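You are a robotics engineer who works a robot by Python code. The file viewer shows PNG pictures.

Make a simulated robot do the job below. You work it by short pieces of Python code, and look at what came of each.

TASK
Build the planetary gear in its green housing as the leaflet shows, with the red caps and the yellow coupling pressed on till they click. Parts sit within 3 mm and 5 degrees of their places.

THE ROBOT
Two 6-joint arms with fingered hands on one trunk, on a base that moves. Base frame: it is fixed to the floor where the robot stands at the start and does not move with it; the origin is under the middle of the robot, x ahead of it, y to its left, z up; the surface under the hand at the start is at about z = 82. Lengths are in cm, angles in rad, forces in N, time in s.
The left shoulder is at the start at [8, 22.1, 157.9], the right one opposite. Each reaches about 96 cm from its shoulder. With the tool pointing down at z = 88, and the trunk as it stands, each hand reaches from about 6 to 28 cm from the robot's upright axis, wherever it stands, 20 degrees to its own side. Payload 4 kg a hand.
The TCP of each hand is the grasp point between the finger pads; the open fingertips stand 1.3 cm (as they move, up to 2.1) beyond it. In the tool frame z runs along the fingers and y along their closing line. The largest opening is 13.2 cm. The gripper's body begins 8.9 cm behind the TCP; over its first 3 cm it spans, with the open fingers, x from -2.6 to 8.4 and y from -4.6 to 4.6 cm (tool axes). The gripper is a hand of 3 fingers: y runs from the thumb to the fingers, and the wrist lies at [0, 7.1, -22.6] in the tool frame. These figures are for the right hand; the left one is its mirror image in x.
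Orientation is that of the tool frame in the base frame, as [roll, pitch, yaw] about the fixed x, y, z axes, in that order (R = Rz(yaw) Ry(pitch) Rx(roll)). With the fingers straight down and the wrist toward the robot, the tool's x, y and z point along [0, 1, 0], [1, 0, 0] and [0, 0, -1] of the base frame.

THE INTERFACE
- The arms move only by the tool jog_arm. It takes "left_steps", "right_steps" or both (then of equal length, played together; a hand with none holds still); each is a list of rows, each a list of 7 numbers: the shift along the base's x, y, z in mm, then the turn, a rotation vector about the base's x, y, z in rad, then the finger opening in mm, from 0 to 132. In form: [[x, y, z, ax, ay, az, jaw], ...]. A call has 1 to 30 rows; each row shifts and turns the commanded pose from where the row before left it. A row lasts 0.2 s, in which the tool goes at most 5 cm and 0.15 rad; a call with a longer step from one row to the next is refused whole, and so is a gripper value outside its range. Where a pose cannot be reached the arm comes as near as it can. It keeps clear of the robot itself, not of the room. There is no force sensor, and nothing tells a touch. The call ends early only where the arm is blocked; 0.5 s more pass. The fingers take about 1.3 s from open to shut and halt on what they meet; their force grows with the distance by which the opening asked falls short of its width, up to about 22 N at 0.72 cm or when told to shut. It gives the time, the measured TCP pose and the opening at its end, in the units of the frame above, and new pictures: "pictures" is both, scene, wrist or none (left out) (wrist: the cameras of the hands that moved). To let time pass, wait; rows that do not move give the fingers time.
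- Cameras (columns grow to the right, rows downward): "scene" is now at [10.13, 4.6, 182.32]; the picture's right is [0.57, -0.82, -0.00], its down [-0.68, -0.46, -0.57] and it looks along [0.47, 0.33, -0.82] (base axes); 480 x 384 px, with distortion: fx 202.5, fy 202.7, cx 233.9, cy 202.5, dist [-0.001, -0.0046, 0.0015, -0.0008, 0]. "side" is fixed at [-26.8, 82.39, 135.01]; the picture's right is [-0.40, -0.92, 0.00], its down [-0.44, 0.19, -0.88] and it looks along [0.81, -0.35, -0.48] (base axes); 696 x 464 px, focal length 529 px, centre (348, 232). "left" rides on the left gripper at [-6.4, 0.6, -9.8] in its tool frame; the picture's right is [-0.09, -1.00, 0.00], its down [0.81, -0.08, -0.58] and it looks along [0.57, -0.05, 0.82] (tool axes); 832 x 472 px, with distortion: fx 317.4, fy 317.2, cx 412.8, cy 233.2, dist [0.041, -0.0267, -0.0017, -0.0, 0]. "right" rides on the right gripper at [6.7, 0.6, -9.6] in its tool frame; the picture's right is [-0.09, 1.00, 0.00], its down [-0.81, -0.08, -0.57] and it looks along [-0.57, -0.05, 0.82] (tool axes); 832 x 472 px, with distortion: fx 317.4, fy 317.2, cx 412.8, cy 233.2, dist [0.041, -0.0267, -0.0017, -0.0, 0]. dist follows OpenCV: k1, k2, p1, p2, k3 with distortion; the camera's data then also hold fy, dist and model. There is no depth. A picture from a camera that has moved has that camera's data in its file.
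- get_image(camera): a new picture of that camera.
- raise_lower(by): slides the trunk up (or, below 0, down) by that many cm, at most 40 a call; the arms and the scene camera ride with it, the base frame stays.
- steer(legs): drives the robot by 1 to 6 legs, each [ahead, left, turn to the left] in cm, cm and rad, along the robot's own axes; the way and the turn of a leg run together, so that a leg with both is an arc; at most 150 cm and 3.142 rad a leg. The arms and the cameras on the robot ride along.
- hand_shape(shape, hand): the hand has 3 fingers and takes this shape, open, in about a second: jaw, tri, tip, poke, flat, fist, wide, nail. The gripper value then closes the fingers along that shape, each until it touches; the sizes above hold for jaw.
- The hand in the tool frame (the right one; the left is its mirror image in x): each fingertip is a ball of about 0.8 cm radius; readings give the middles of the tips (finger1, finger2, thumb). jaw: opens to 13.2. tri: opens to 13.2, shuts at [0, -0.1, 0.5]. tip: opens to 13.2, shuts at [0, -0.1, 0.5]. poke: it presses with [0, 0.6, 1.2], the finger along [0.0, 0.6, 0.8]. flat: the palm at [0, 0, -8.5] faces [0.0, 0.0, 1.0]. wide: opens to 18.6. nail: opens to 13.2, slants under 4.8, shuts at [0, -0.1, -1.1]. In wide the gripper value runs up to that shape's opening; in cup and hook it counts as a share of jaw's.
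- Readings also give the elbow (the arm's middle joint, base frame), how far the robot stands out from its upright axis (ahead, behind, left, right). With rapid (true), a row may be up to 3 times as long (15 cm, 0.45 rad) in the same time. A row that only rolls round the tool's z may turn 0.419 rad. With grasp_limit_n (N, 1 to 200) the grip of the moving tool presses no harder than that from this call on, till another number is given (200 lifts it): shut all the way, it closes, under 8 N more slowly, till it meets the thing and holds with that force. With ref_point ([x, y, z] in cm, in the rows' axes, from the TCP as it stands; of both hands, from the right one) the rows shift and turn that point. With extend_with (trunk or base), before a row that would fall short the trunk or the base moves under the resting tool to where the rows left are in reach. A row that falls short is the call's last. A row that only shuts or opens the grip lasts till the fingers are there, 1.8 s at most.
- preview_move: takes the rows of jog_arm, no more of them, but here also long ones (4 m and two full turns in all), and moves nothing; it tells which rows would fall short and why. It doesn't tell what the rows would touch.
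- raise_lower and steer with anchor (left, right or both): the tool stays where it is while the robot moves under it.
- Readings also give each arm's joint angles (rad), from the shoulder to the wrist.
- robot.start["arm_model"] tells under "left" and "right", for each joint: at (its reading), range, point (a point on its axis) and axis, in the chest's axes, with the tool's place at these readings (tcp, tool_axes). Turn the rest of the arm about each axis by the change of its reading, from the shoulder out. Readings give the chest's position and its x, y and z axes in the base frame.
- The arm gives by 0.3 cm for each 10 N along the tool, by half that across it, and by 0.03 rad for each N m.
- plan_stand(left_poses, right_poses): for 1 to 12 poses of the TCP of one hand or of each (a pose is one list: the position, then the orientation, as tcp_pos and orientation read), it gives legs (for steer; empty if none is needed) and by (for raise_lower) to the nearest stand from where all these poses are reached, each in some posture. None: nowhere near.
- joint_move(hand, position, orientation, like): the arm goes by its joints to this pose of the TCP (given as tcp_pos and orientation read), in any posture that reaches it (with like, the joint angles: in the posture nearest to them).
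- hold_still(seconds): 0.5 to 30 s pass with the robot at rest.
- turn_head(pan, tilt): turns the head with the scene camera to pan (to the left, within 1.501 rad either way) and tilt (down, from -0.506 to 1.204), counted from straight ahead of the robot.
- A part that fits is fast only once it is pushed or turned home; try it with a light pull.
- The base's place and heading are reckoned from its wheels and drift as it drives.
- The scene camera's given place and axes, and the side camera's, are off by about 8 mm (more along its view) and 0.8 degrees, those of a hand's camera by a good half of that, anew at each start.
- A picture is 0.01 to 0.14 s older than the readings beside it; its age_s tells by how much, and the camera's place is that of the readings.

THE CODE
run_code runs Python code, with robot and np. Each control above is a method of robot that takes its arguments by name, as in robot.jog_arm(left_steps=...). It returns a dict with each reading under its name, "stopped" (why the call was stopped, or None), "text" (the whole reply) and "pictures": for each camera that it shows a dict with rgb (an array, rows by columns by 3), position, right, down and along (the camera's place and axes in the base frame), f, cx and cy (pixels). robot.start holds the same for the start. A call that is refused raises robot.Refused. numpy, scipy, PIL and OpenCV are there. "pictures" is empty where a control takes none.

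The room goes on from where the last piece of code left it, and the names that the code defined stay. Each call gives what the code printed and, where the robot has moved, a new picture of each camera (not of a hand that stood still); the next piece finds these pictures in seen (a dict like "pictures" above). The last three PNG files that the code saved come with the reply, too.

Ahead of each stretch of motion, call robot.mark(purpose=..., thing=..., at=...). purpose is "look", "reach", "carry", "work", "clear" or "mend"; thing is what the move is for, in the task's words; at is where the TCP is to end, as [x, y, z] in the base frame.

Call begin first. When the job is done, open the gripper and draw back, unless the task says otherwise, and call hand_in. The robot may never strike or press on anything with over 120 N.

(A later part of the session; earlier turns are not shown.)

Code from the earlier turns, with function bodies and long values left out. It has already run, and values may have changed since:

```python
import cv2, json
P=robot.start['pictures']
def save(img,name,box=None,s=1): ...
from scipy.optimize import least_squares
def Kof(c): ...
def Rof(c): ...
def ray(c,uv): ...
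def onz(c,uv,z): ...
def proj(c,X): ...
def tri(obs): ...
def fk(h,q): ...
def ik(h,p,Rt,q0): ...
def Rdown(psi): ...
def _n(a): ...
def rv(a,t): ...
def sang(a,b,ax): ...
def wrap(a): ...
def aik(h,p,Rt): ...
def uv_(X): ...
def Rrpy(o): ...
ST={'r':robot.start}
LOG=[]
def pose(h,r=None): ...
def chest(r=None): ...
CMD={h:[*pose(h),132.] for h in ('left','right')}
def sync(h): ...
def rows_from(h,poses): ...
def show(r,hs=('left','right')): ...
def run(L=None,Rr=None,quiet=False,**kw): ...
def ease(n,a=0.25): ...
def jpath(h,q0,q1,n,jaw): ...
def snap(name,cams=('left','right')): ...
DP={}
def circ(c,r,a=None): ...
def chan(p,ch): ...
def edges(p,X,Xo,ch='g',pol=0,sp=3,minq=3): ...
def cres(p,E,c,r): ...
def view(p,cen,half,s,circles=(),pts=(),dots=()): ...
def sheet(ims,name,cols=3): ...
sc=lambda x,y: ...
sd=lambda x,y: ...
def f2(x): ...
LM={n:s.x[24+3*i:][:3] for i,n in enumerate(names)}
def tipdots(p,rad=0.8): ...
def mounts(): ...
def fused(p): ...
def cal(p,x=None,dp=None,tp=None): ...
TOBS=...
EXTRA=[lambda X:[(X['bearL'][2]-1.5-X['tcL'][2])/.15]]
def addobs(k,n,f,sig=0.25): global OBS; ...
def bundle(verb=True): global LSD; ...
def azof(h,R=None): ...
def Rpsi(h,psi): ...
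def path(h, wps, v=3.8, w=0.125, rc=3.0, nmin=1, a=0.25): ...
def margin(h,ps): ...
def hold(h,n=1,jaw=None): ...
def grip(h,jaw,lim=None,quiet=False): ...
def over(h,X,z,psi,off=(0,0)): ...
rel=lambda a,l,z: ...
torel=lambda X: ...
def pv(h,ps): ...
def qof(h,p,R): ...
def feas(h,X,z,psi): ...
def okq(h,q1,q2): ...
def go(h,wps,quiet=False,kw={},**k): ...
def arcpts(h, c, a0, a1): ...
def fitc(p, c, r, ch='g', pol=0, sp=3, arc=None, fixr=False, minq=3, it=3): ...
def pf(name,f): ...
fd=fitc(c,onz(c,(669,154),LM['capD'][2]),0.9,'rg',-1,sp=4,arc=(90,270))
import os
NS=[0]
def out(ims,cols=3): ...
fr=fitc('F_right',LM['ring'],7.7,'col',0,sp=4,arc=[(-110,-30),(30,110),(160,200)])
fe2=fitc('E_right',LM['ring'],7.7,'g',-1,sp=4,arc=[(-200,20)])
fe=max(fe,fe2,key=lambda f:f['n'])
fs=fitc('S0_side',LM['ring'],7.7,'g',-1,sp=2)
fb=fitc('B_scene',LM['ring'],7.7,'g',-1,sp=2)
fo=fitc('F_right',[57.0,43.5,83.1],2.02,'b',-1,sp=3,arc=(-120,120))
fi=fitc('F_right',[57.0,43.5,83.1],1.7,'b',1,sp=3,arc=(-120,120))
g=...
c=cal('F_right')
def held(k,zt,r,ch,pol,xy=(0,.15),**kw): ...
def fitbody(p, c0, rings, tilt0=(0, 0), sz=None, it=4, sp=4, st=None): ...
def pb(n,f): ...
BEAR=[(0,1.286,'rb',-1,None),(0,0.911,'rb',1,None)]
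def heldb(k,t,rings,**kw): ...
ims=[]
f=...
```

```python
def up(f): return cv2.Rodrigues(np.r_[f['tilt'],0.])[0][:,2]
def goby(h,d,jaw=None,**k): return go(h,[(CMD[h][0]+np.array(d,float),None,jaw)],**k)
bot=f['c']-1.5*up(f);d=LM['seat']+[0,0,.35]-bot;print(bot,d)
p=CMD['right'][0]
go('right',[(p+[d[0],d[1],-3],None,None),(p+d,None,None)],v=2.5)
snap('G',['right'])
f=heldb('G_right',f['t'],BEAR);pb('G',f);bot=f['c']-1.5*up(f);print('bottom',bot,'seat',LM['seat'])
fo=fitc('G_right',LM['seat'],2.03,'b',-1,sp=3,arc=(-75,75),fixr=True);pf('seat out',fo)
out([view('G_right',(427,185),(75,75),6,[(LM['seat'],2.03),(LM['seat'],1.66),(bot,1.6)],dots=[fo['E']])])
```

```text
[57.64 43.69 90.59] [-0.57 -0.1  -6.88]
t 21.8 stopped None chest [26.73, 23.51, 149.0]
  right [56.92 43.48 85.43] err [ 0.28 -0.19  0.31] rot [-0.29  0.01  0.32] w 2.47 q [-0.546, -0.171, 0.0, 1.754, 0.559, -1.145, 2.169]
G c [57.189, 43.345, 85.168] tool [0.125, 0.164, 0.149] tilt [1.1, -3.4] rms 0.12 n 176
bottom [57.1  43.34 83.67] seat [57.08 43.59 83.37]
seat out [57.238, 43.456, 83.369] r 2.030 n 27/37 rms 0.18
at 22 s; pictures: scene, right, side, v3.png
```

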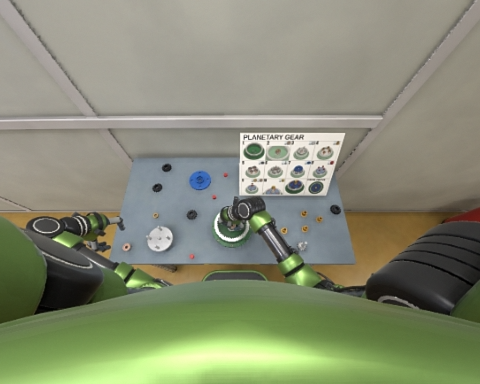

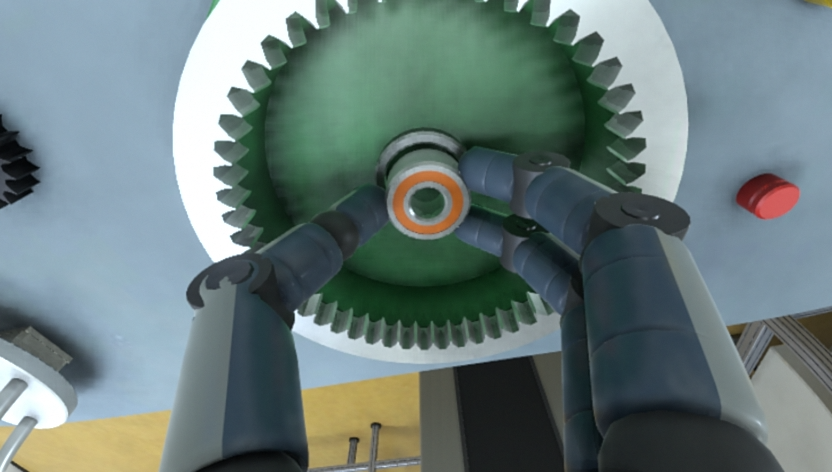

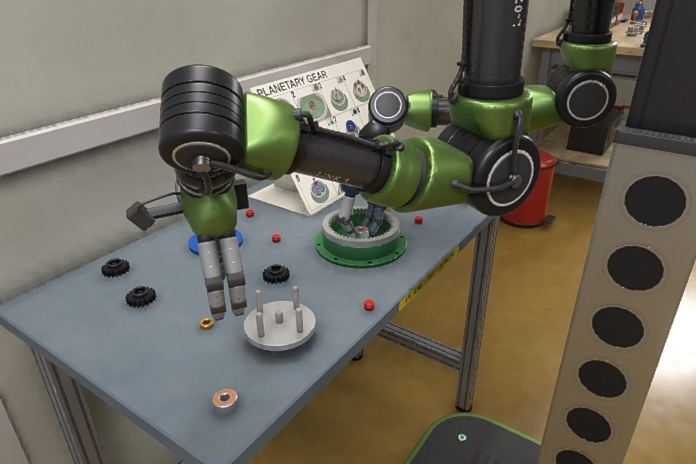

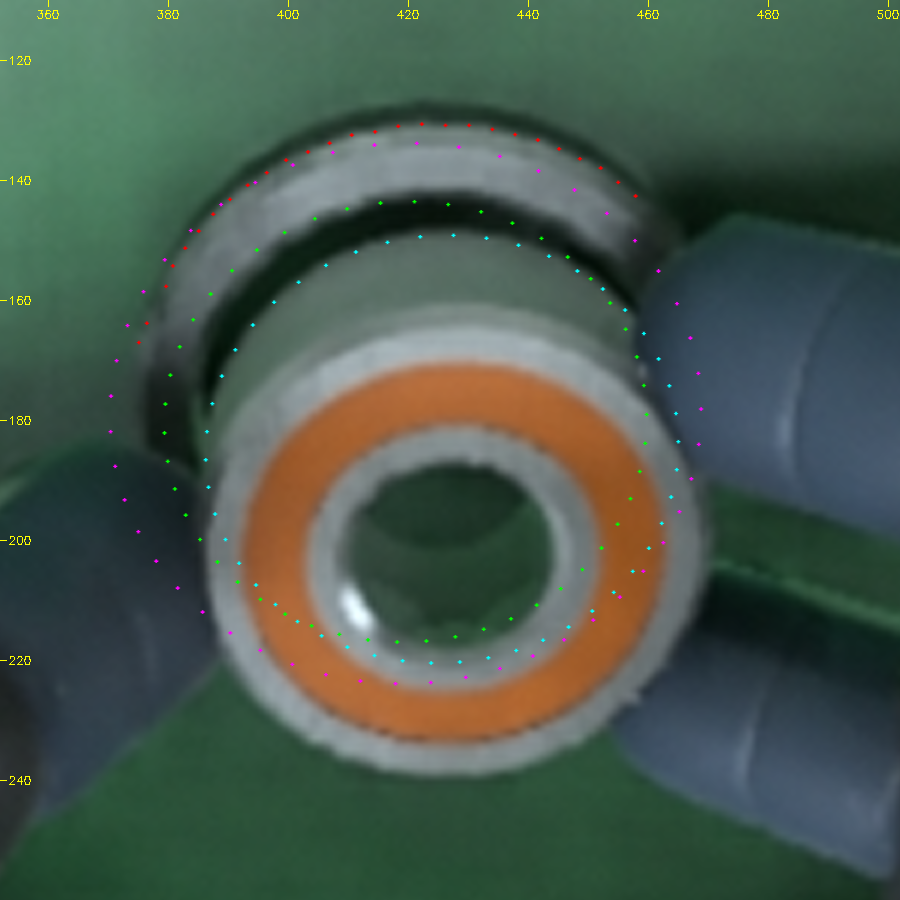

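```python
fr=fitc('F_right',LM['ring'],7.65,'col',0,sp=4,arc=[(-110,-30),(30,110),(160,200)]);pf('ring F',fr);RR=fr['r']
for k,arcs in (('F_right',[(-110,-30),(30,110),(160,200)]),('G_right',[(-120,-65),(65,110),(155,205)])):
    g=fitbody(k,LM['ring'],[(0,RR,'col',0,arcs)],sp=6,st=0.01);pb(k,g);print(' seat',g['c']-3.39*up(g))
fi=fitc('G_right',[57.1,43.42,83.37],1.66,'b',1,sp=3,arc=(-75,75),fixr=True);pf('seat in',fi)
fi=fitc('F_right',LM['seat'],1.66,'b',1,sp=3,arc=(-120,120));pf('seat in F',fi)
out([view('G_right',(427,185),(280,185),2.5,[(g['c']-3.39*up(g),2.03),(g['c']-3.39*up(g),1.66)],dots=[g['E']])])
```

```text
ring F [57.086, 43.583, 86.762] r 7.611 n 46/50 rms 0.19
F_right c [57.088, 43.572, 86.761] tool [-0.52, 0.012, 5.506] tilt [0.3, 0.1] rms 0.17 n 46
 seat [57.08 43.59 83.37]
G_right c [57.102, 43.397, 86.674] tool [0.062, 0.09, -1.357] tilt [0.1, 0.0] rms 0.11 n 28
 seat [57.1  43.41 83.28]
seat in [57.189, 43.45, 83.37] r 1.660 n 26/37 rms 0.37
seat in F [57.11, 43.638, 83.369] r 1.655 n 57/60 rms 0.32
at 22 s; pictures: v4.png
```

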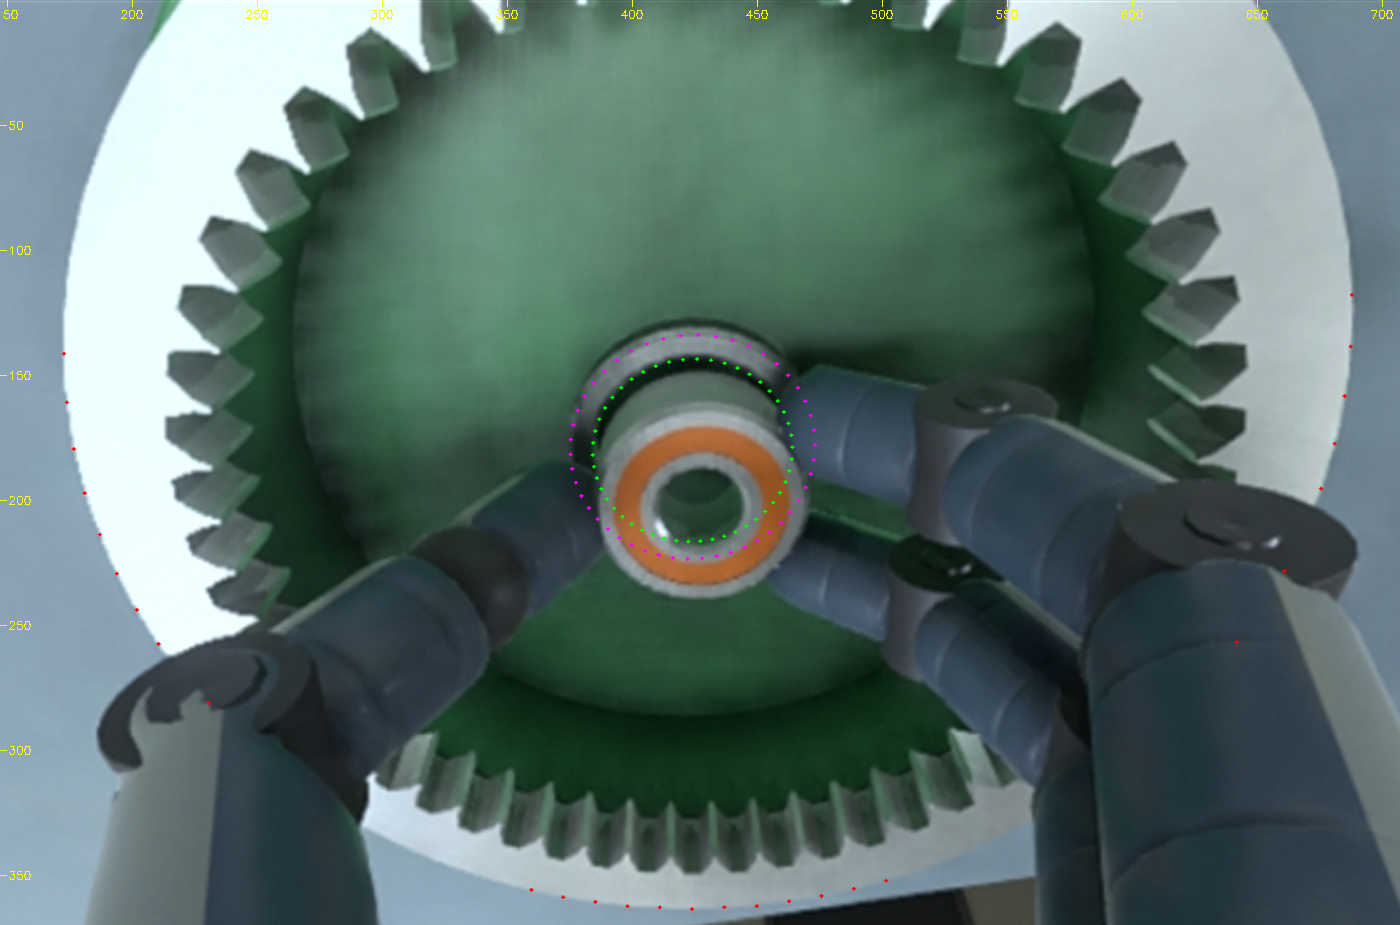

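```python
p=CMD['right'][0]
go('right',[(p+[0.01,0.08,-.2],None,None),(p+[0.01,0.08,-.8],None,None)],v=.4)
snap('H',['right'])
RARC=[(-120,-65),(65,105),(158,202)]
g=fitbody('H_right',LM['ring'],[(0,RR,'col',0,RARC)],sp=7,st=0.01);seat=g['c']-3.39*up(g)
f=heldb('H_right',f['t'],BEAR);pb('H',f);bot=f['c']-1.5*up(f);print('bottom-seat',bot-seat)
out([view('H_right',(427,185),(75,75),6,[(seat,2.03),(seat,1.66),(bot,1.6)])])
```

```text
t 23.1 stopped None chest [26.75, 23.5, 148.92]
  right [56.78 43.65 84.9 ] err [ 0.13 -0.1   0.58] rot [-0.36 -0.27  0.14] w 2.47 q [-0.552, -0.164, 0.0, 1.735, 0.555, -1.131, 2.169]
H c [57.069, 43.526, 84.741] tool [0.118, 0.17, 0.113] tilt [0.5, -1.8] rms 0.14 n 176
bottom-seat [ 0.03  0.08 -0.04]
at 23 s; pictures: scene, right, side, v5.png
```

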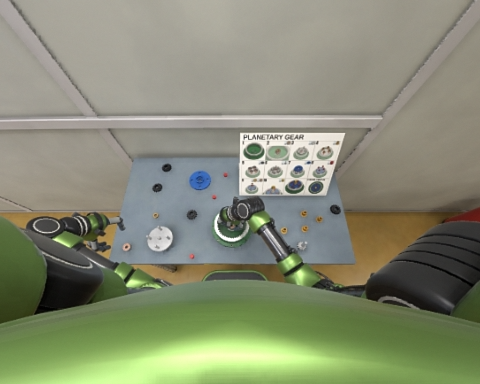

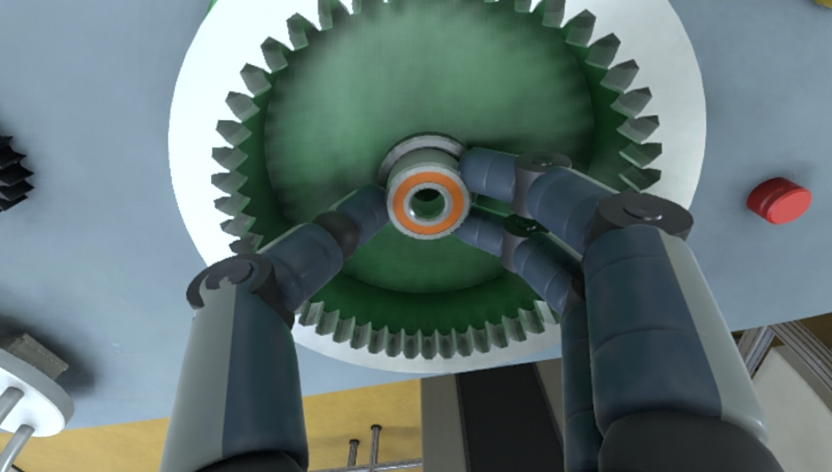

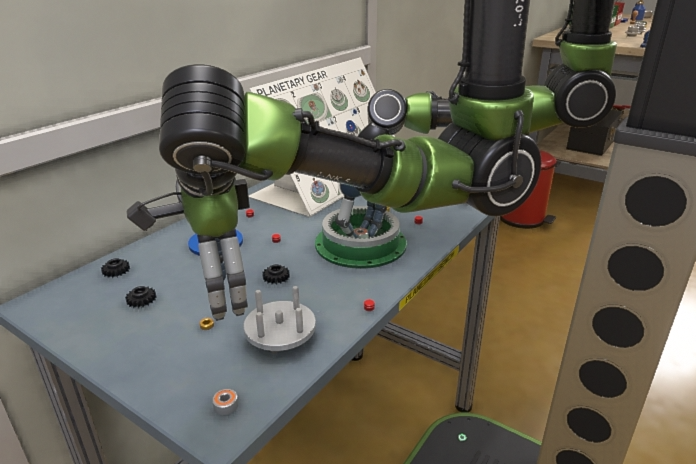

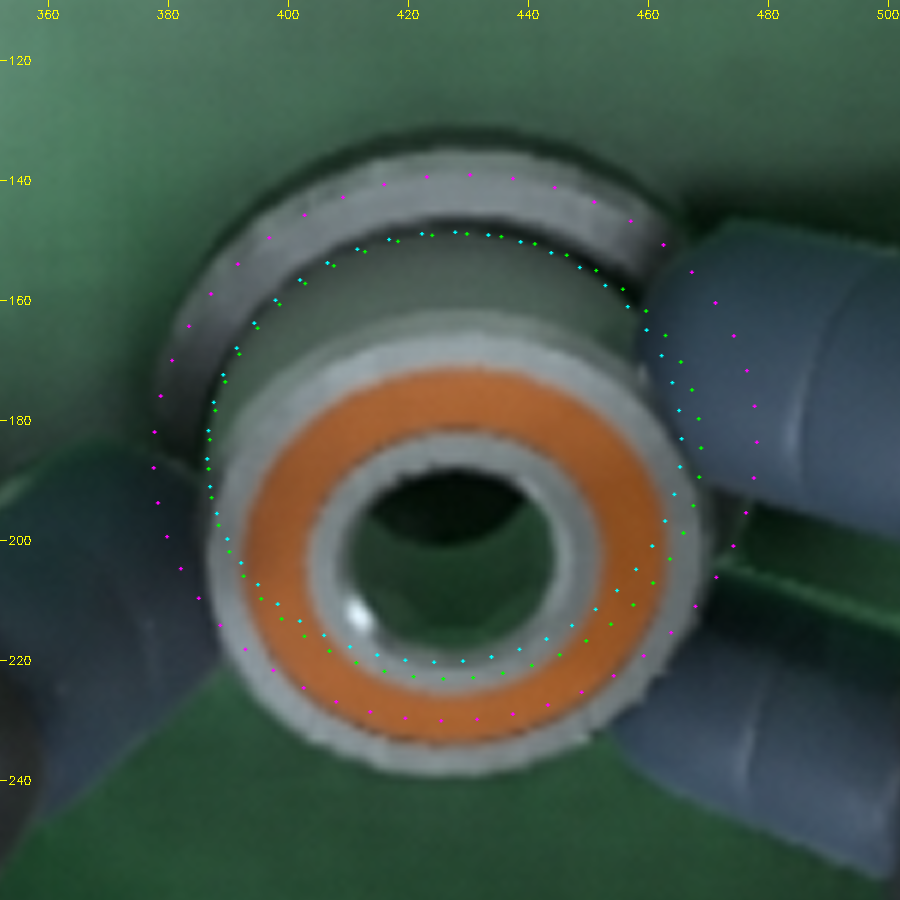

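```python
c=cal('H_right')
fo=fitc(c,seat,2.1,'b',-1,sp=4,arc=(-80,45));pf('out',fo)
fo2=fitc(c,seat,2.1,'b',-1,sp=4,arc=(-80,45),fixr=True);pf('out',fo2)
fi=fitc(c,seat+[.08,0,0],1.66,'b',1,sp=3,arc=(-45,45),fixr=True);pf('in',fi)
fb=fitc(c,np.r_[bot[:2],seat[2]],1.6,'b',-1,sp=2,arc=(-45,45),fixr=True);pf('bear',fb)
print(seat,bot,c['Rt'][:,:2].T)
im=view(c,(427,175),(60,50),10,dots=[fo['E'],fi['E'],fb['E']])
im2=np.clip(view(c,(427,175),(60,50),10).astype(float)*1.9,0,255).astype(np.uint8)
out([im,im2],1)
```

```text
out [57.1, 43.467, 83.286] r 2.070 n 24/31 rms 0.21
out [57.069, 43.454, 83.286] r 2.100 n 23/31 rms 0.21
in [57.094, 43.488, 83.286] r 1.660 n 22/22 rms 0.31
bear [57.029, 43.485, 83.286] r 1.600 n 21/22 rms 0.25
[56.99 43.44 83.29] [57.02 43.52 83.24] [[ 0.93  0.37  0.  ]
 [ 0.37 -0.93  0.01]]
at 23 s; pictures: v6.png
```

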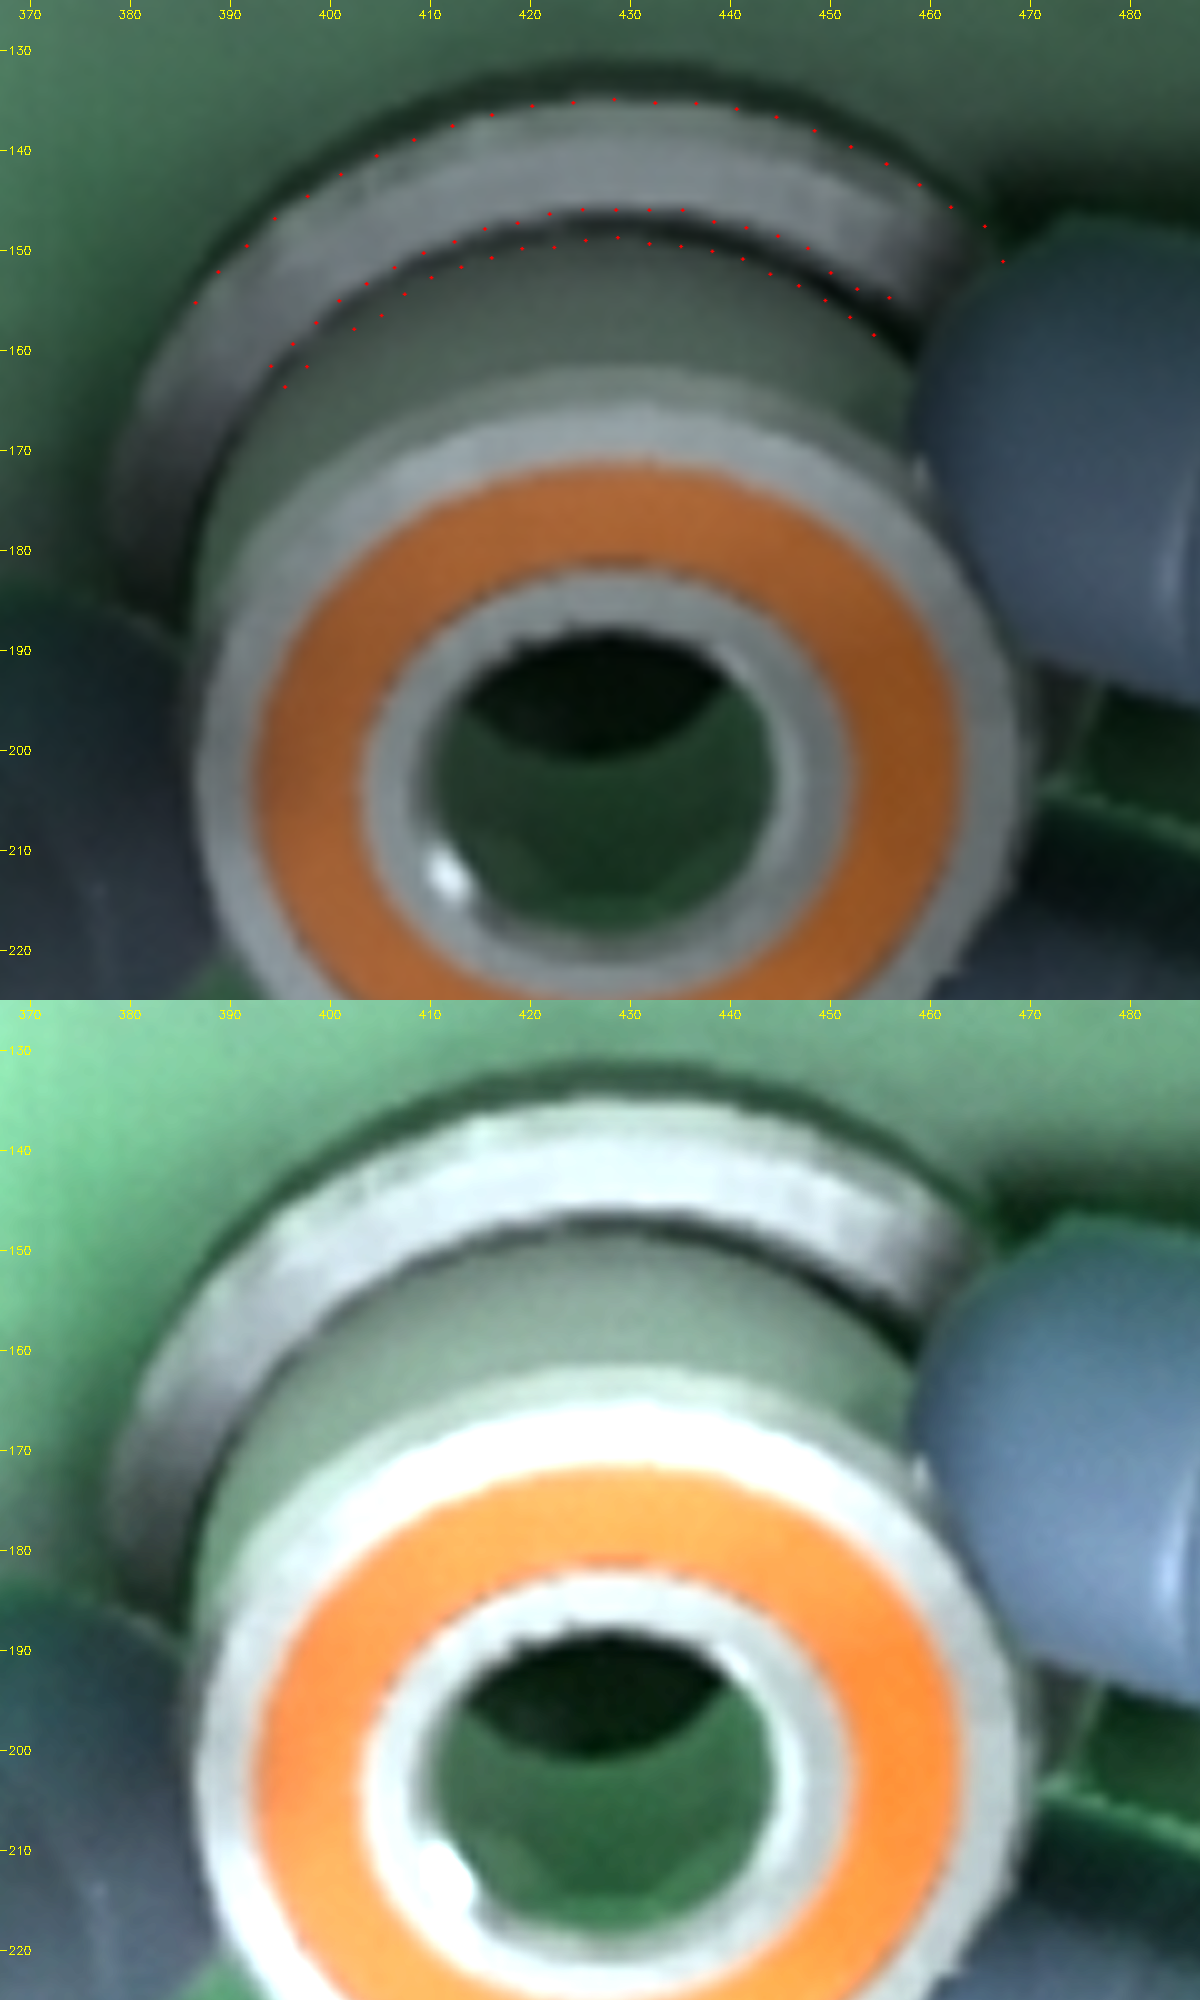

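```python
p,R,j=CMD['right']
run(Rr=[(p+[0.02,-.01,.22],R,j),(p+[0.08,-.04,.26],R,j),(p+[0.08,-.04,.12],R,j),(p+[0.08,-.04,0],R,j)])
snap('I',['right'])
g=fitbody('I_right',LM['ring'],[(0,RR,'col',0,RARC)],sp=7,st=0.01);seat=g['c']-3.39*up(g)
f=heldb('I_right',f['t'],BEAR);pb('I',f);bot=f['c']-1.5*up(f);print('bottom-seat',bot-seat)
out([np.clip(view('I_right',(427,175),(60,50),8).astype(float)*1.6,0,255).astype(np.uint8)])
```

```text
t 24.2 stopped None chest [26.72, 23.51, 148.92]
  right [56.82 43.66 84.91] err [ 0.09 -0.05  0.59] rot [-0.22 -0.15  0.2 ] w 2.46 q [-0.55, -0.164, 0.0, 1.733, 0.557, -1.133, 2.168]
I c [57.106, 43.545, 84.735] tool [0.118, 0.167, 0.127] tilt [0.5, -1.7] rms 0.15 n 176
bottom-seat [ 0.1   0.12 -0.06]
at 24 s; pictures: scene, side, v7.png
```

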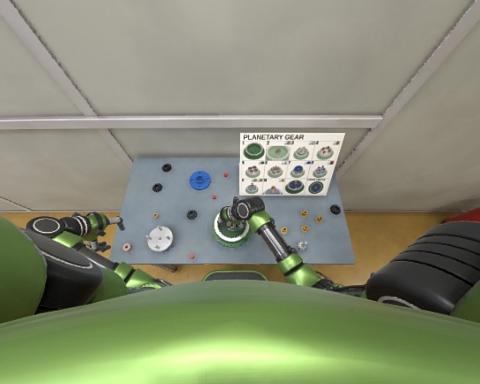

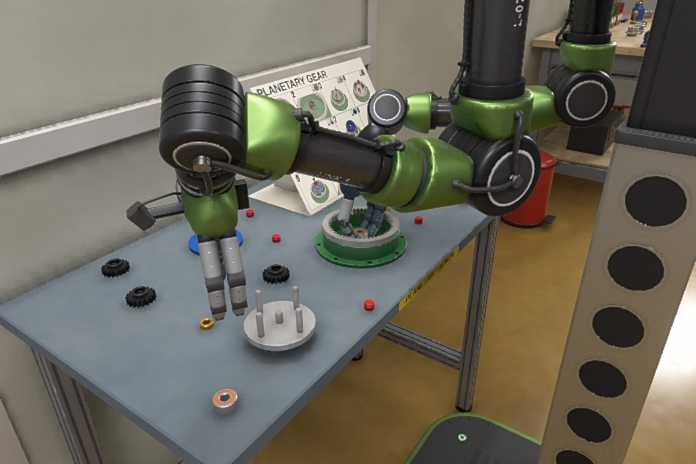

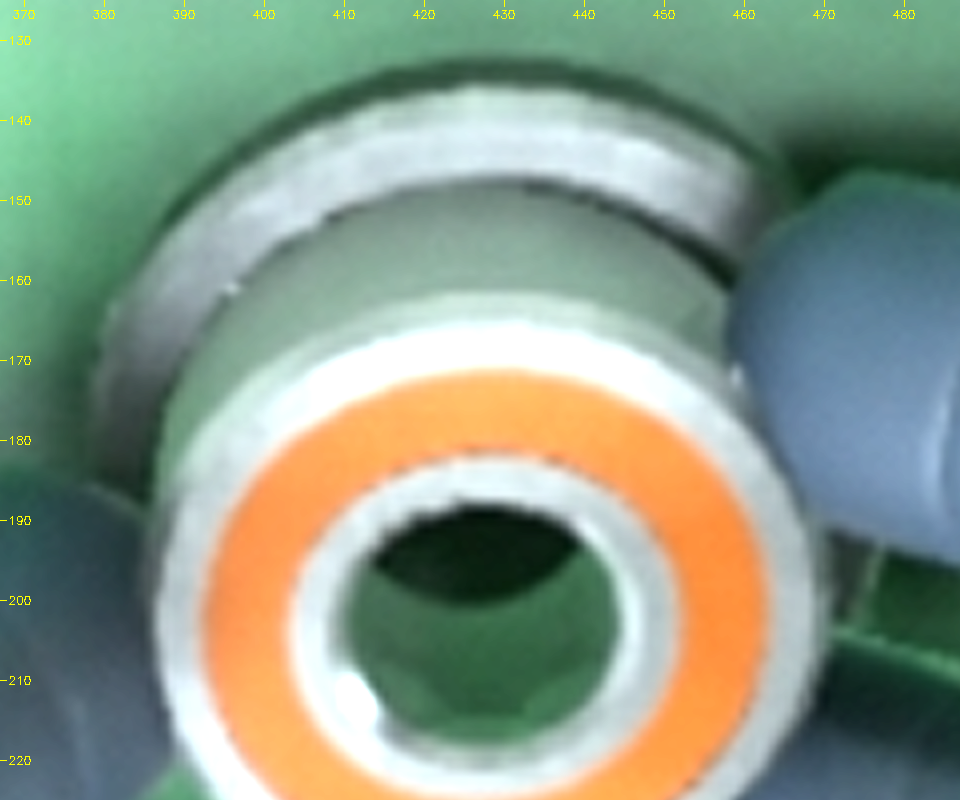

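```python
p,R,j=CMD['right']
d=np.array([0.01,-.11,0])
run(Rr=[(p+[0,0,.3],R,j),(p+d+[0,0,.42],R,j),(p+d+[0,0,.3],R,j),(p+d+[0,0,.15],R,j),(p+d,R,j)])
snap('J',['right'])
g=fitbody('J_right',LM['ring'],[(0,RR,'col',0,RARC)],sp=7,st=0.01);seat=g['c']-3.39*up(g)
f=heldb('J_right',f['t'],BEAR);pb('J',f);bot=f['c']-1.5*up(f);print('bottom-seat',bot-seat)
out([np.clip(view('J_right',(427,175),(60,50),8).astype(float)*1.6,0,255).astype(np.uint8)])
```

```text
t 25.5 stopped None chest [26.75, 23.48, 148.93]
  right [56.95 43.59 84.9 ] err [ 0.21 -0.01  0.58] rot [-0.22 -0.15  0.26] w 2.45 q [-0.546, -0.166, 0.0, 1.733, 0.559, -1.134, 2.162]
J c [57.227, 43.521, 84.7] tool [0.123, 0.168, 0.129] tilt [0.7, -2.4] rms 0.15 n 176
bottom-seat [ 0.15 -0.05 -0.08]
at 25 s; pictures: scene, side, v8.png
```

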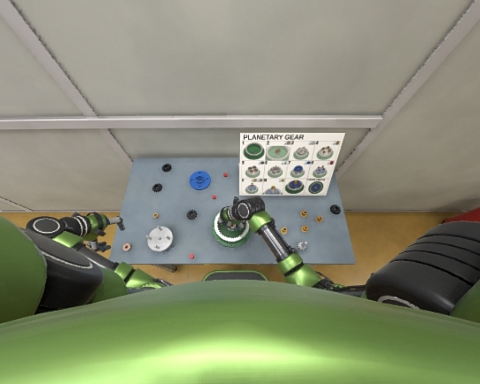

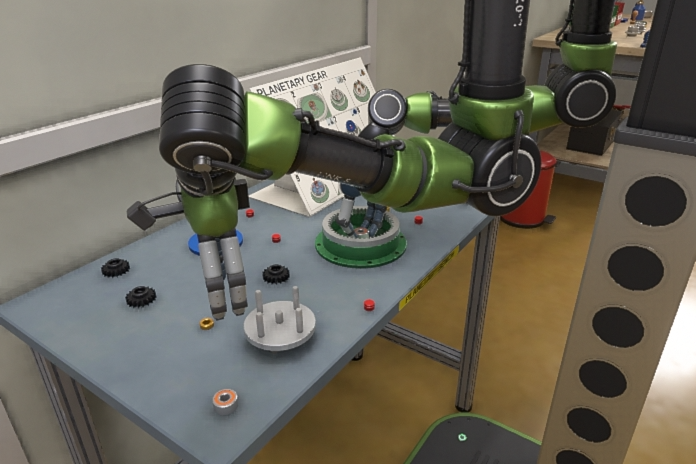

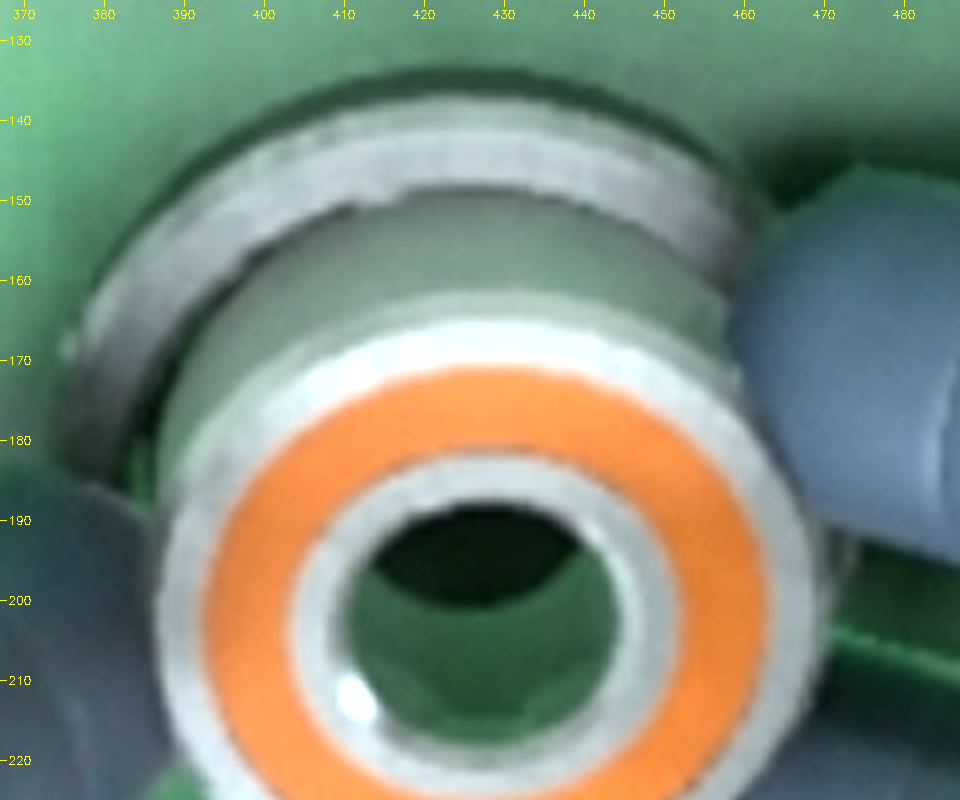

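```python
print(ST['r']['right_fingertips'],LOG[-4]['right_fingertips'])
p,R,j=CMD['right']
d=np.array([-0.055,.075,0])
run(Rr=[(p+[0,0,.35],R,j),(p+d+[0,0,.45],R,j),(p+d+[0,0,.35],R,j),(p+d+[0,0,.25],R,j),(p+d+[0,0,.15],R,j),(p+d+[0,0,.05],R,j)])
snap('K',['right'])
g=fitbody('K_right',LM['ring'],[(0,RR,'col',0,RARC)],sp=7,st=0.01);seat=g['c']-3.39*up(g)
f=heldb('K_right',f['t'],BEAR);pb('K',f);bot=f['c']-1.5*up(f);print('bottom-seat',bot-seat)
out([np.clip(view('K_right',(427,175),(60,50),8).astype(float)*1.6,0,255).astype(np.uint8)])
```

```text
[[1.25, 2.2, 0.47], [-1.27, 1.78, 0.4], [0.05, -2.08, 0.4]] [[1.25, 2.2, 0.47], [-1.23, 1.94, 0.45], [0.05, -2.08, 0.4]]
t 27.0 stopped None chest [26.73, 23.47, 148.93]
  right [57.   43.66 84.98] err [ 0.32 -0.02  0.61] rot [-0.3  -0.12  0.2 ] w 2.57 q [-0.546, -0.162, 0.0, 1.731, 0.557, -1.134, 2.164]
K c [57.245, 43.532, 84.808] tool [0.126, 0.198, 0.09] tilt [1.0, -3.0] rms 0.12 n 176
bottom-seat [ 0.15 -0.01 -0.06]
at 27 s; pictures: scene, side, v9.png
```

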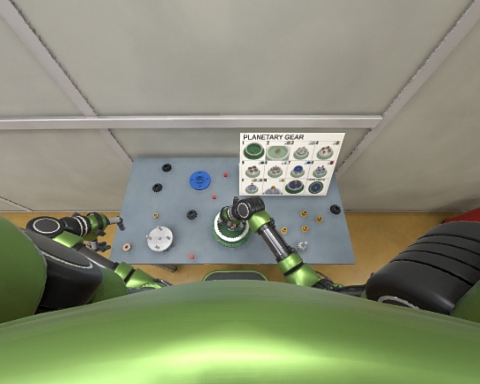

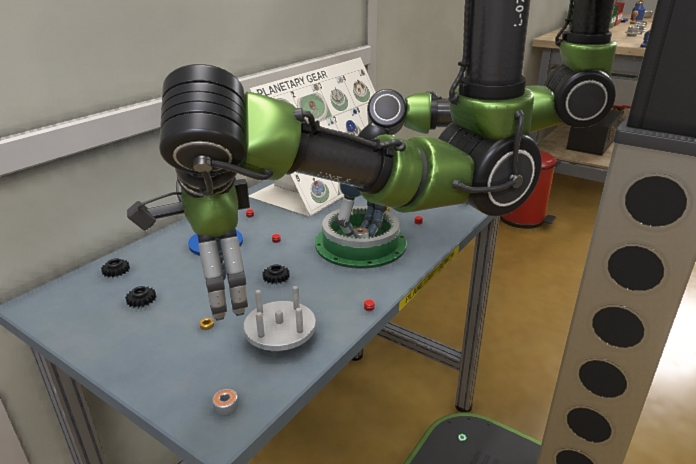

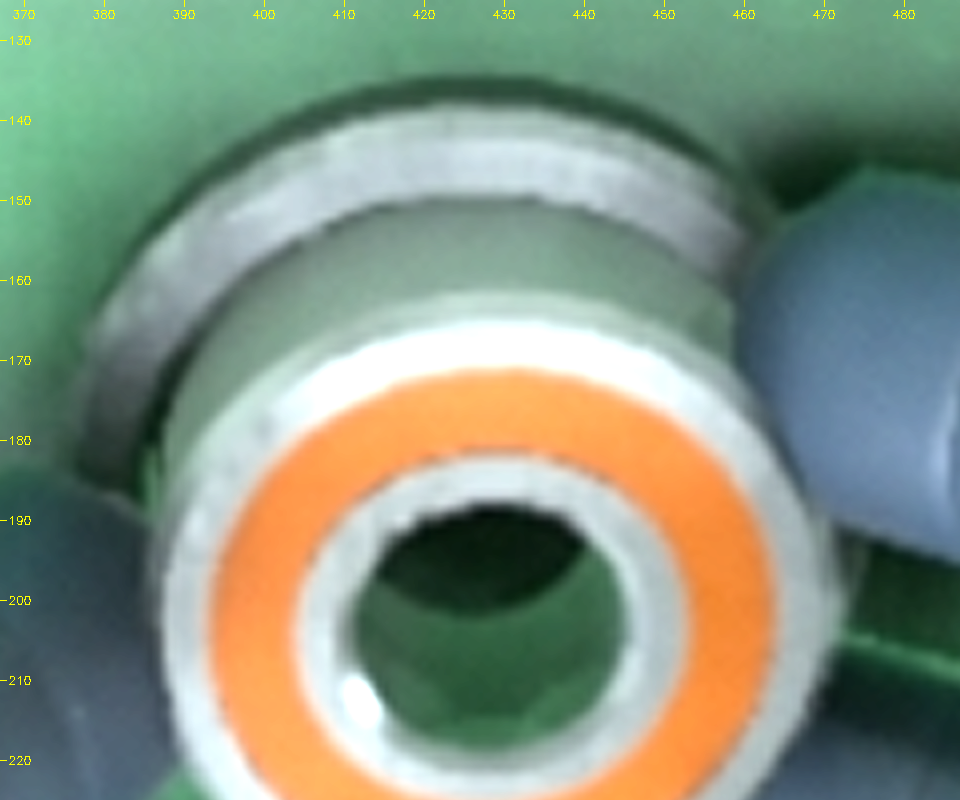

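```python
p,R,j=CMD['right']
d=np.array([-0.04,.04,.2])
run(Rr=[(p+d,R,j),(p+d,R,38)])
snap('L',['right'])
g=fitbody('L_right',LM['ring'],[(0,RR,'col',0,RARC)],sp=7,st=0.01);seat=g['c']-3.39*up(g)
out([np.clip(view('L_right',(427,175),(70,60),7).astype(float)*1.5,0,255).astype(np.uint8)])
```

```text
t 28.5 stopped None chest [26.79, 23.56, 148.92]
  right [56.97 43.79 84.69] err [0.33 0.07 0.12] rot [-0.12 -0.11  0.32] w 3.84 q [-0.548, -0.164, 0.0, 1.73, 0.562, -1.129, 2.161]
at 29 s; pictures: scene, right, side, v10.png
```

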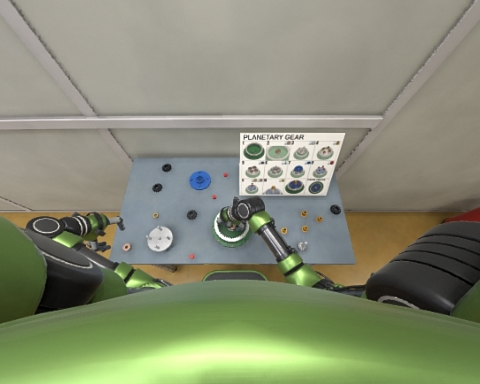

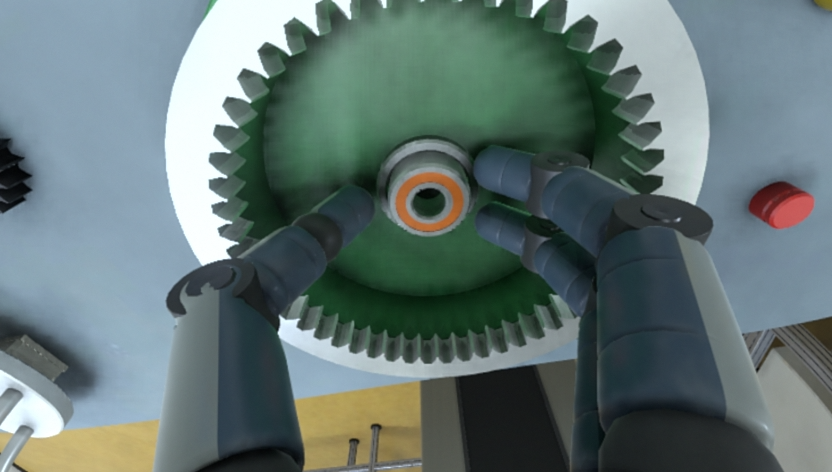

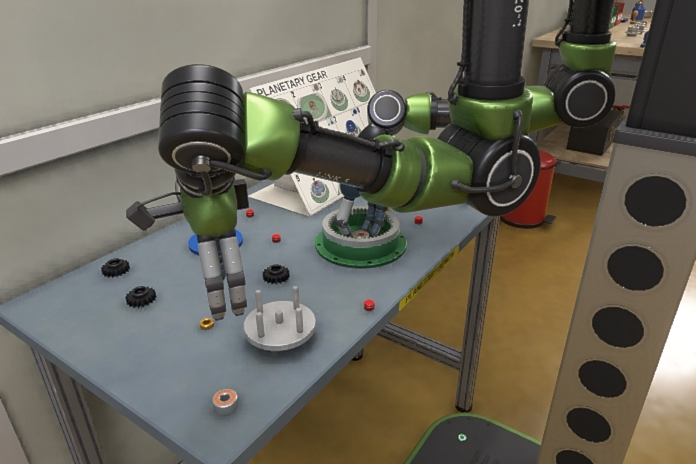

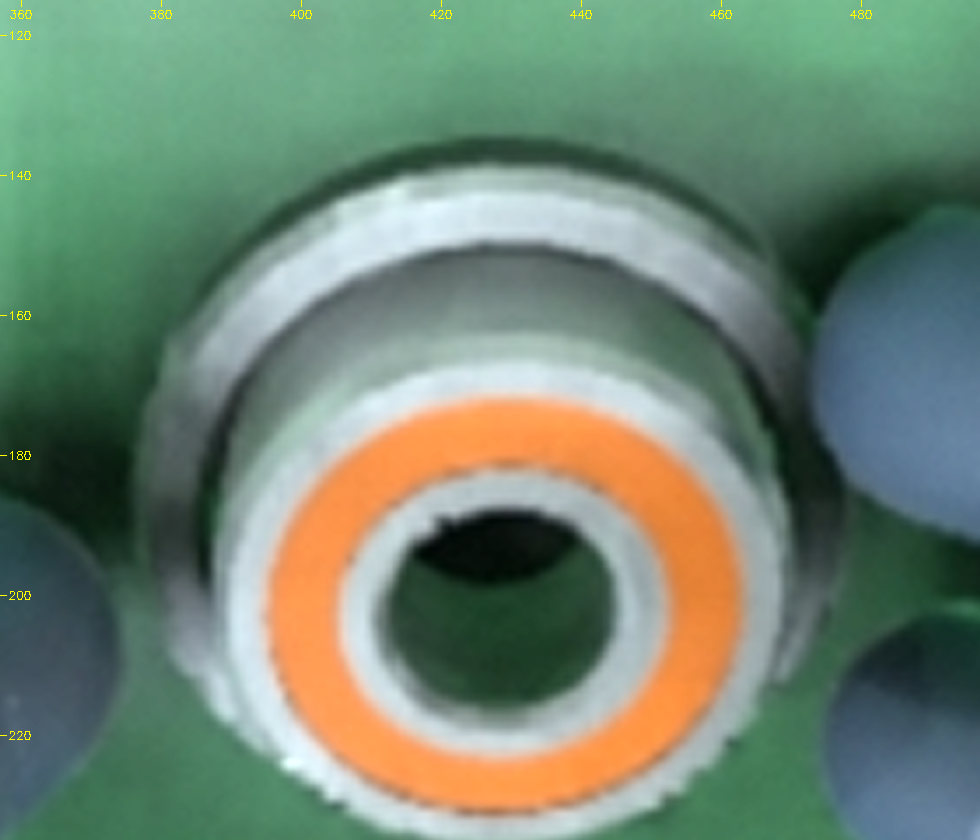

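```python
f=heldb('L_right',(0.0,.22,.5),BEAR,sp=5);pb('L',f);print('ring',g['c'],'top - ring',f['c']-g['c'])
fo=fitc('L_right',seat,2.05,'b',-1,sp=3,arc=(-110,-60));
out([view('L_right',(427,175),(70,60),7,[(np.r_[f['c'][:2],seat[2]],2.05),(np.r_[f['c'][:2],seat[2]],1.7),(np.r_[f['c'][:2],seat[2]-.6],2.05)],dots=[f['E']]),np.rot90(cv2.resize(P['left']['rgb'][240:360,205:325],None,fx=7,fy=7,interpolation=cv2.INTER_CUBIC),-1)])
```

```text
L c [56.997, 43.481, 84.122] tool [-0.09, 0.221, 0.558] tilt [0.4, 0.1] rms 0.14 n 176
ring [56.98 43.49 86.67] top - ring [ 0.02 -0.01 -2.55]
Traceback (most recent call last):
  File "code23", line 12, in <lambda>
    f=lambda x:cres(p,E,np.array([x[0],x[1],c[2]]),r if fixr else x[2])
               ~~~~^^^^^^^^^^^^^^^^^^^^^^^^^^^^^^^^^^^^^^^^^^^^^^^^^^^^
  File "code9", line 38, in cres
    X=onz(p,E,c[2]);d=X[:,:2]-c[:2];a=np.arctan2(d[:,1],d[:,0])
  File "code2", line 14, in onz
    d=ray(c,uv); p=np.array(c['position'])
  File "code2", line 10, in ray
    n=cv2.undistortPointsIter(np.array(uv,float).reshape(-1,1,2),K,D,None,None,(3,50,1e-9)).reshape(-1,2)
      ~~~~~~~~~~~~~~~~~~~~~~~^^^^^^^^^^^^^^^^^^^^^^^^^^^^^^^^^^^^^^^^^^^^^^^^^^^^^^^^^^^^^^
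cv2.error: OpenCV(4.12.0) /io/opencv/modules/calib3d/src/undistort.dispatch.cpp:347: error: (-215:Assertion failed) CV_IS_MAT(_src) && CV_IS_MAT(_dst) && (_src->rows == 1 || _src->cols == 1) && (_dst->rows == 1 || _dst->cols == 1) && _src->cols + _src->rows - 1 == _dst->rows + _dst->cols - 1 && (CV_MAT_TYPE(_src->type) == CV_32FC2 || CV_MAT_TYPE(_src->type) == CV_64FC2) && (CV_MAT_TYPE(_dst->type) == CV_32FC2 || CV_MAT_TYPE(_dst->type) == CV_64FC2) in function 'cvUndistortPointsInternal'
at 29 s; pictures: none, as the robot has not moved
```

```python
DZB=-2.55
Xc=LM['cpin'].copy();print(Xc)
ims=[]
for k,arc in (('A_left',(-180,175)),('B_left',(-150,150)),('S0_side',(-180,175)),('F_right',(-180,175))):
    f=fitc(k,np.r_[Xc[:2],85.0],5.2,'g',-1,sp=5 if 'side' not in k else 2,arc=arc);pf(k,f)
    hs={'A_left':60,'B_left':75,'S0_side':45,'F_right':90}[k]
    ims.append(view(k,np.r_[Xc[:2],86.],hs,360/hs,dots=[f['E']]))
out(ims,2)
```

```text
[36.   67.12 86.64]
A_left [35.982, 66.981, 85.0] r 5.386 n 79/88 rms 0.25
B_left [35.974, 66.997, 85.0] r 5.380 n 64/75 rms 0.24
S0_side [35.774, 67.109, 85.0] r 5.370 n 82/88 rms 0.23
F_right [35.989, 67.067, 85.0] r 5.443 n 60/88 rms 0.32
at 29 s; pictures: v11.png
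```

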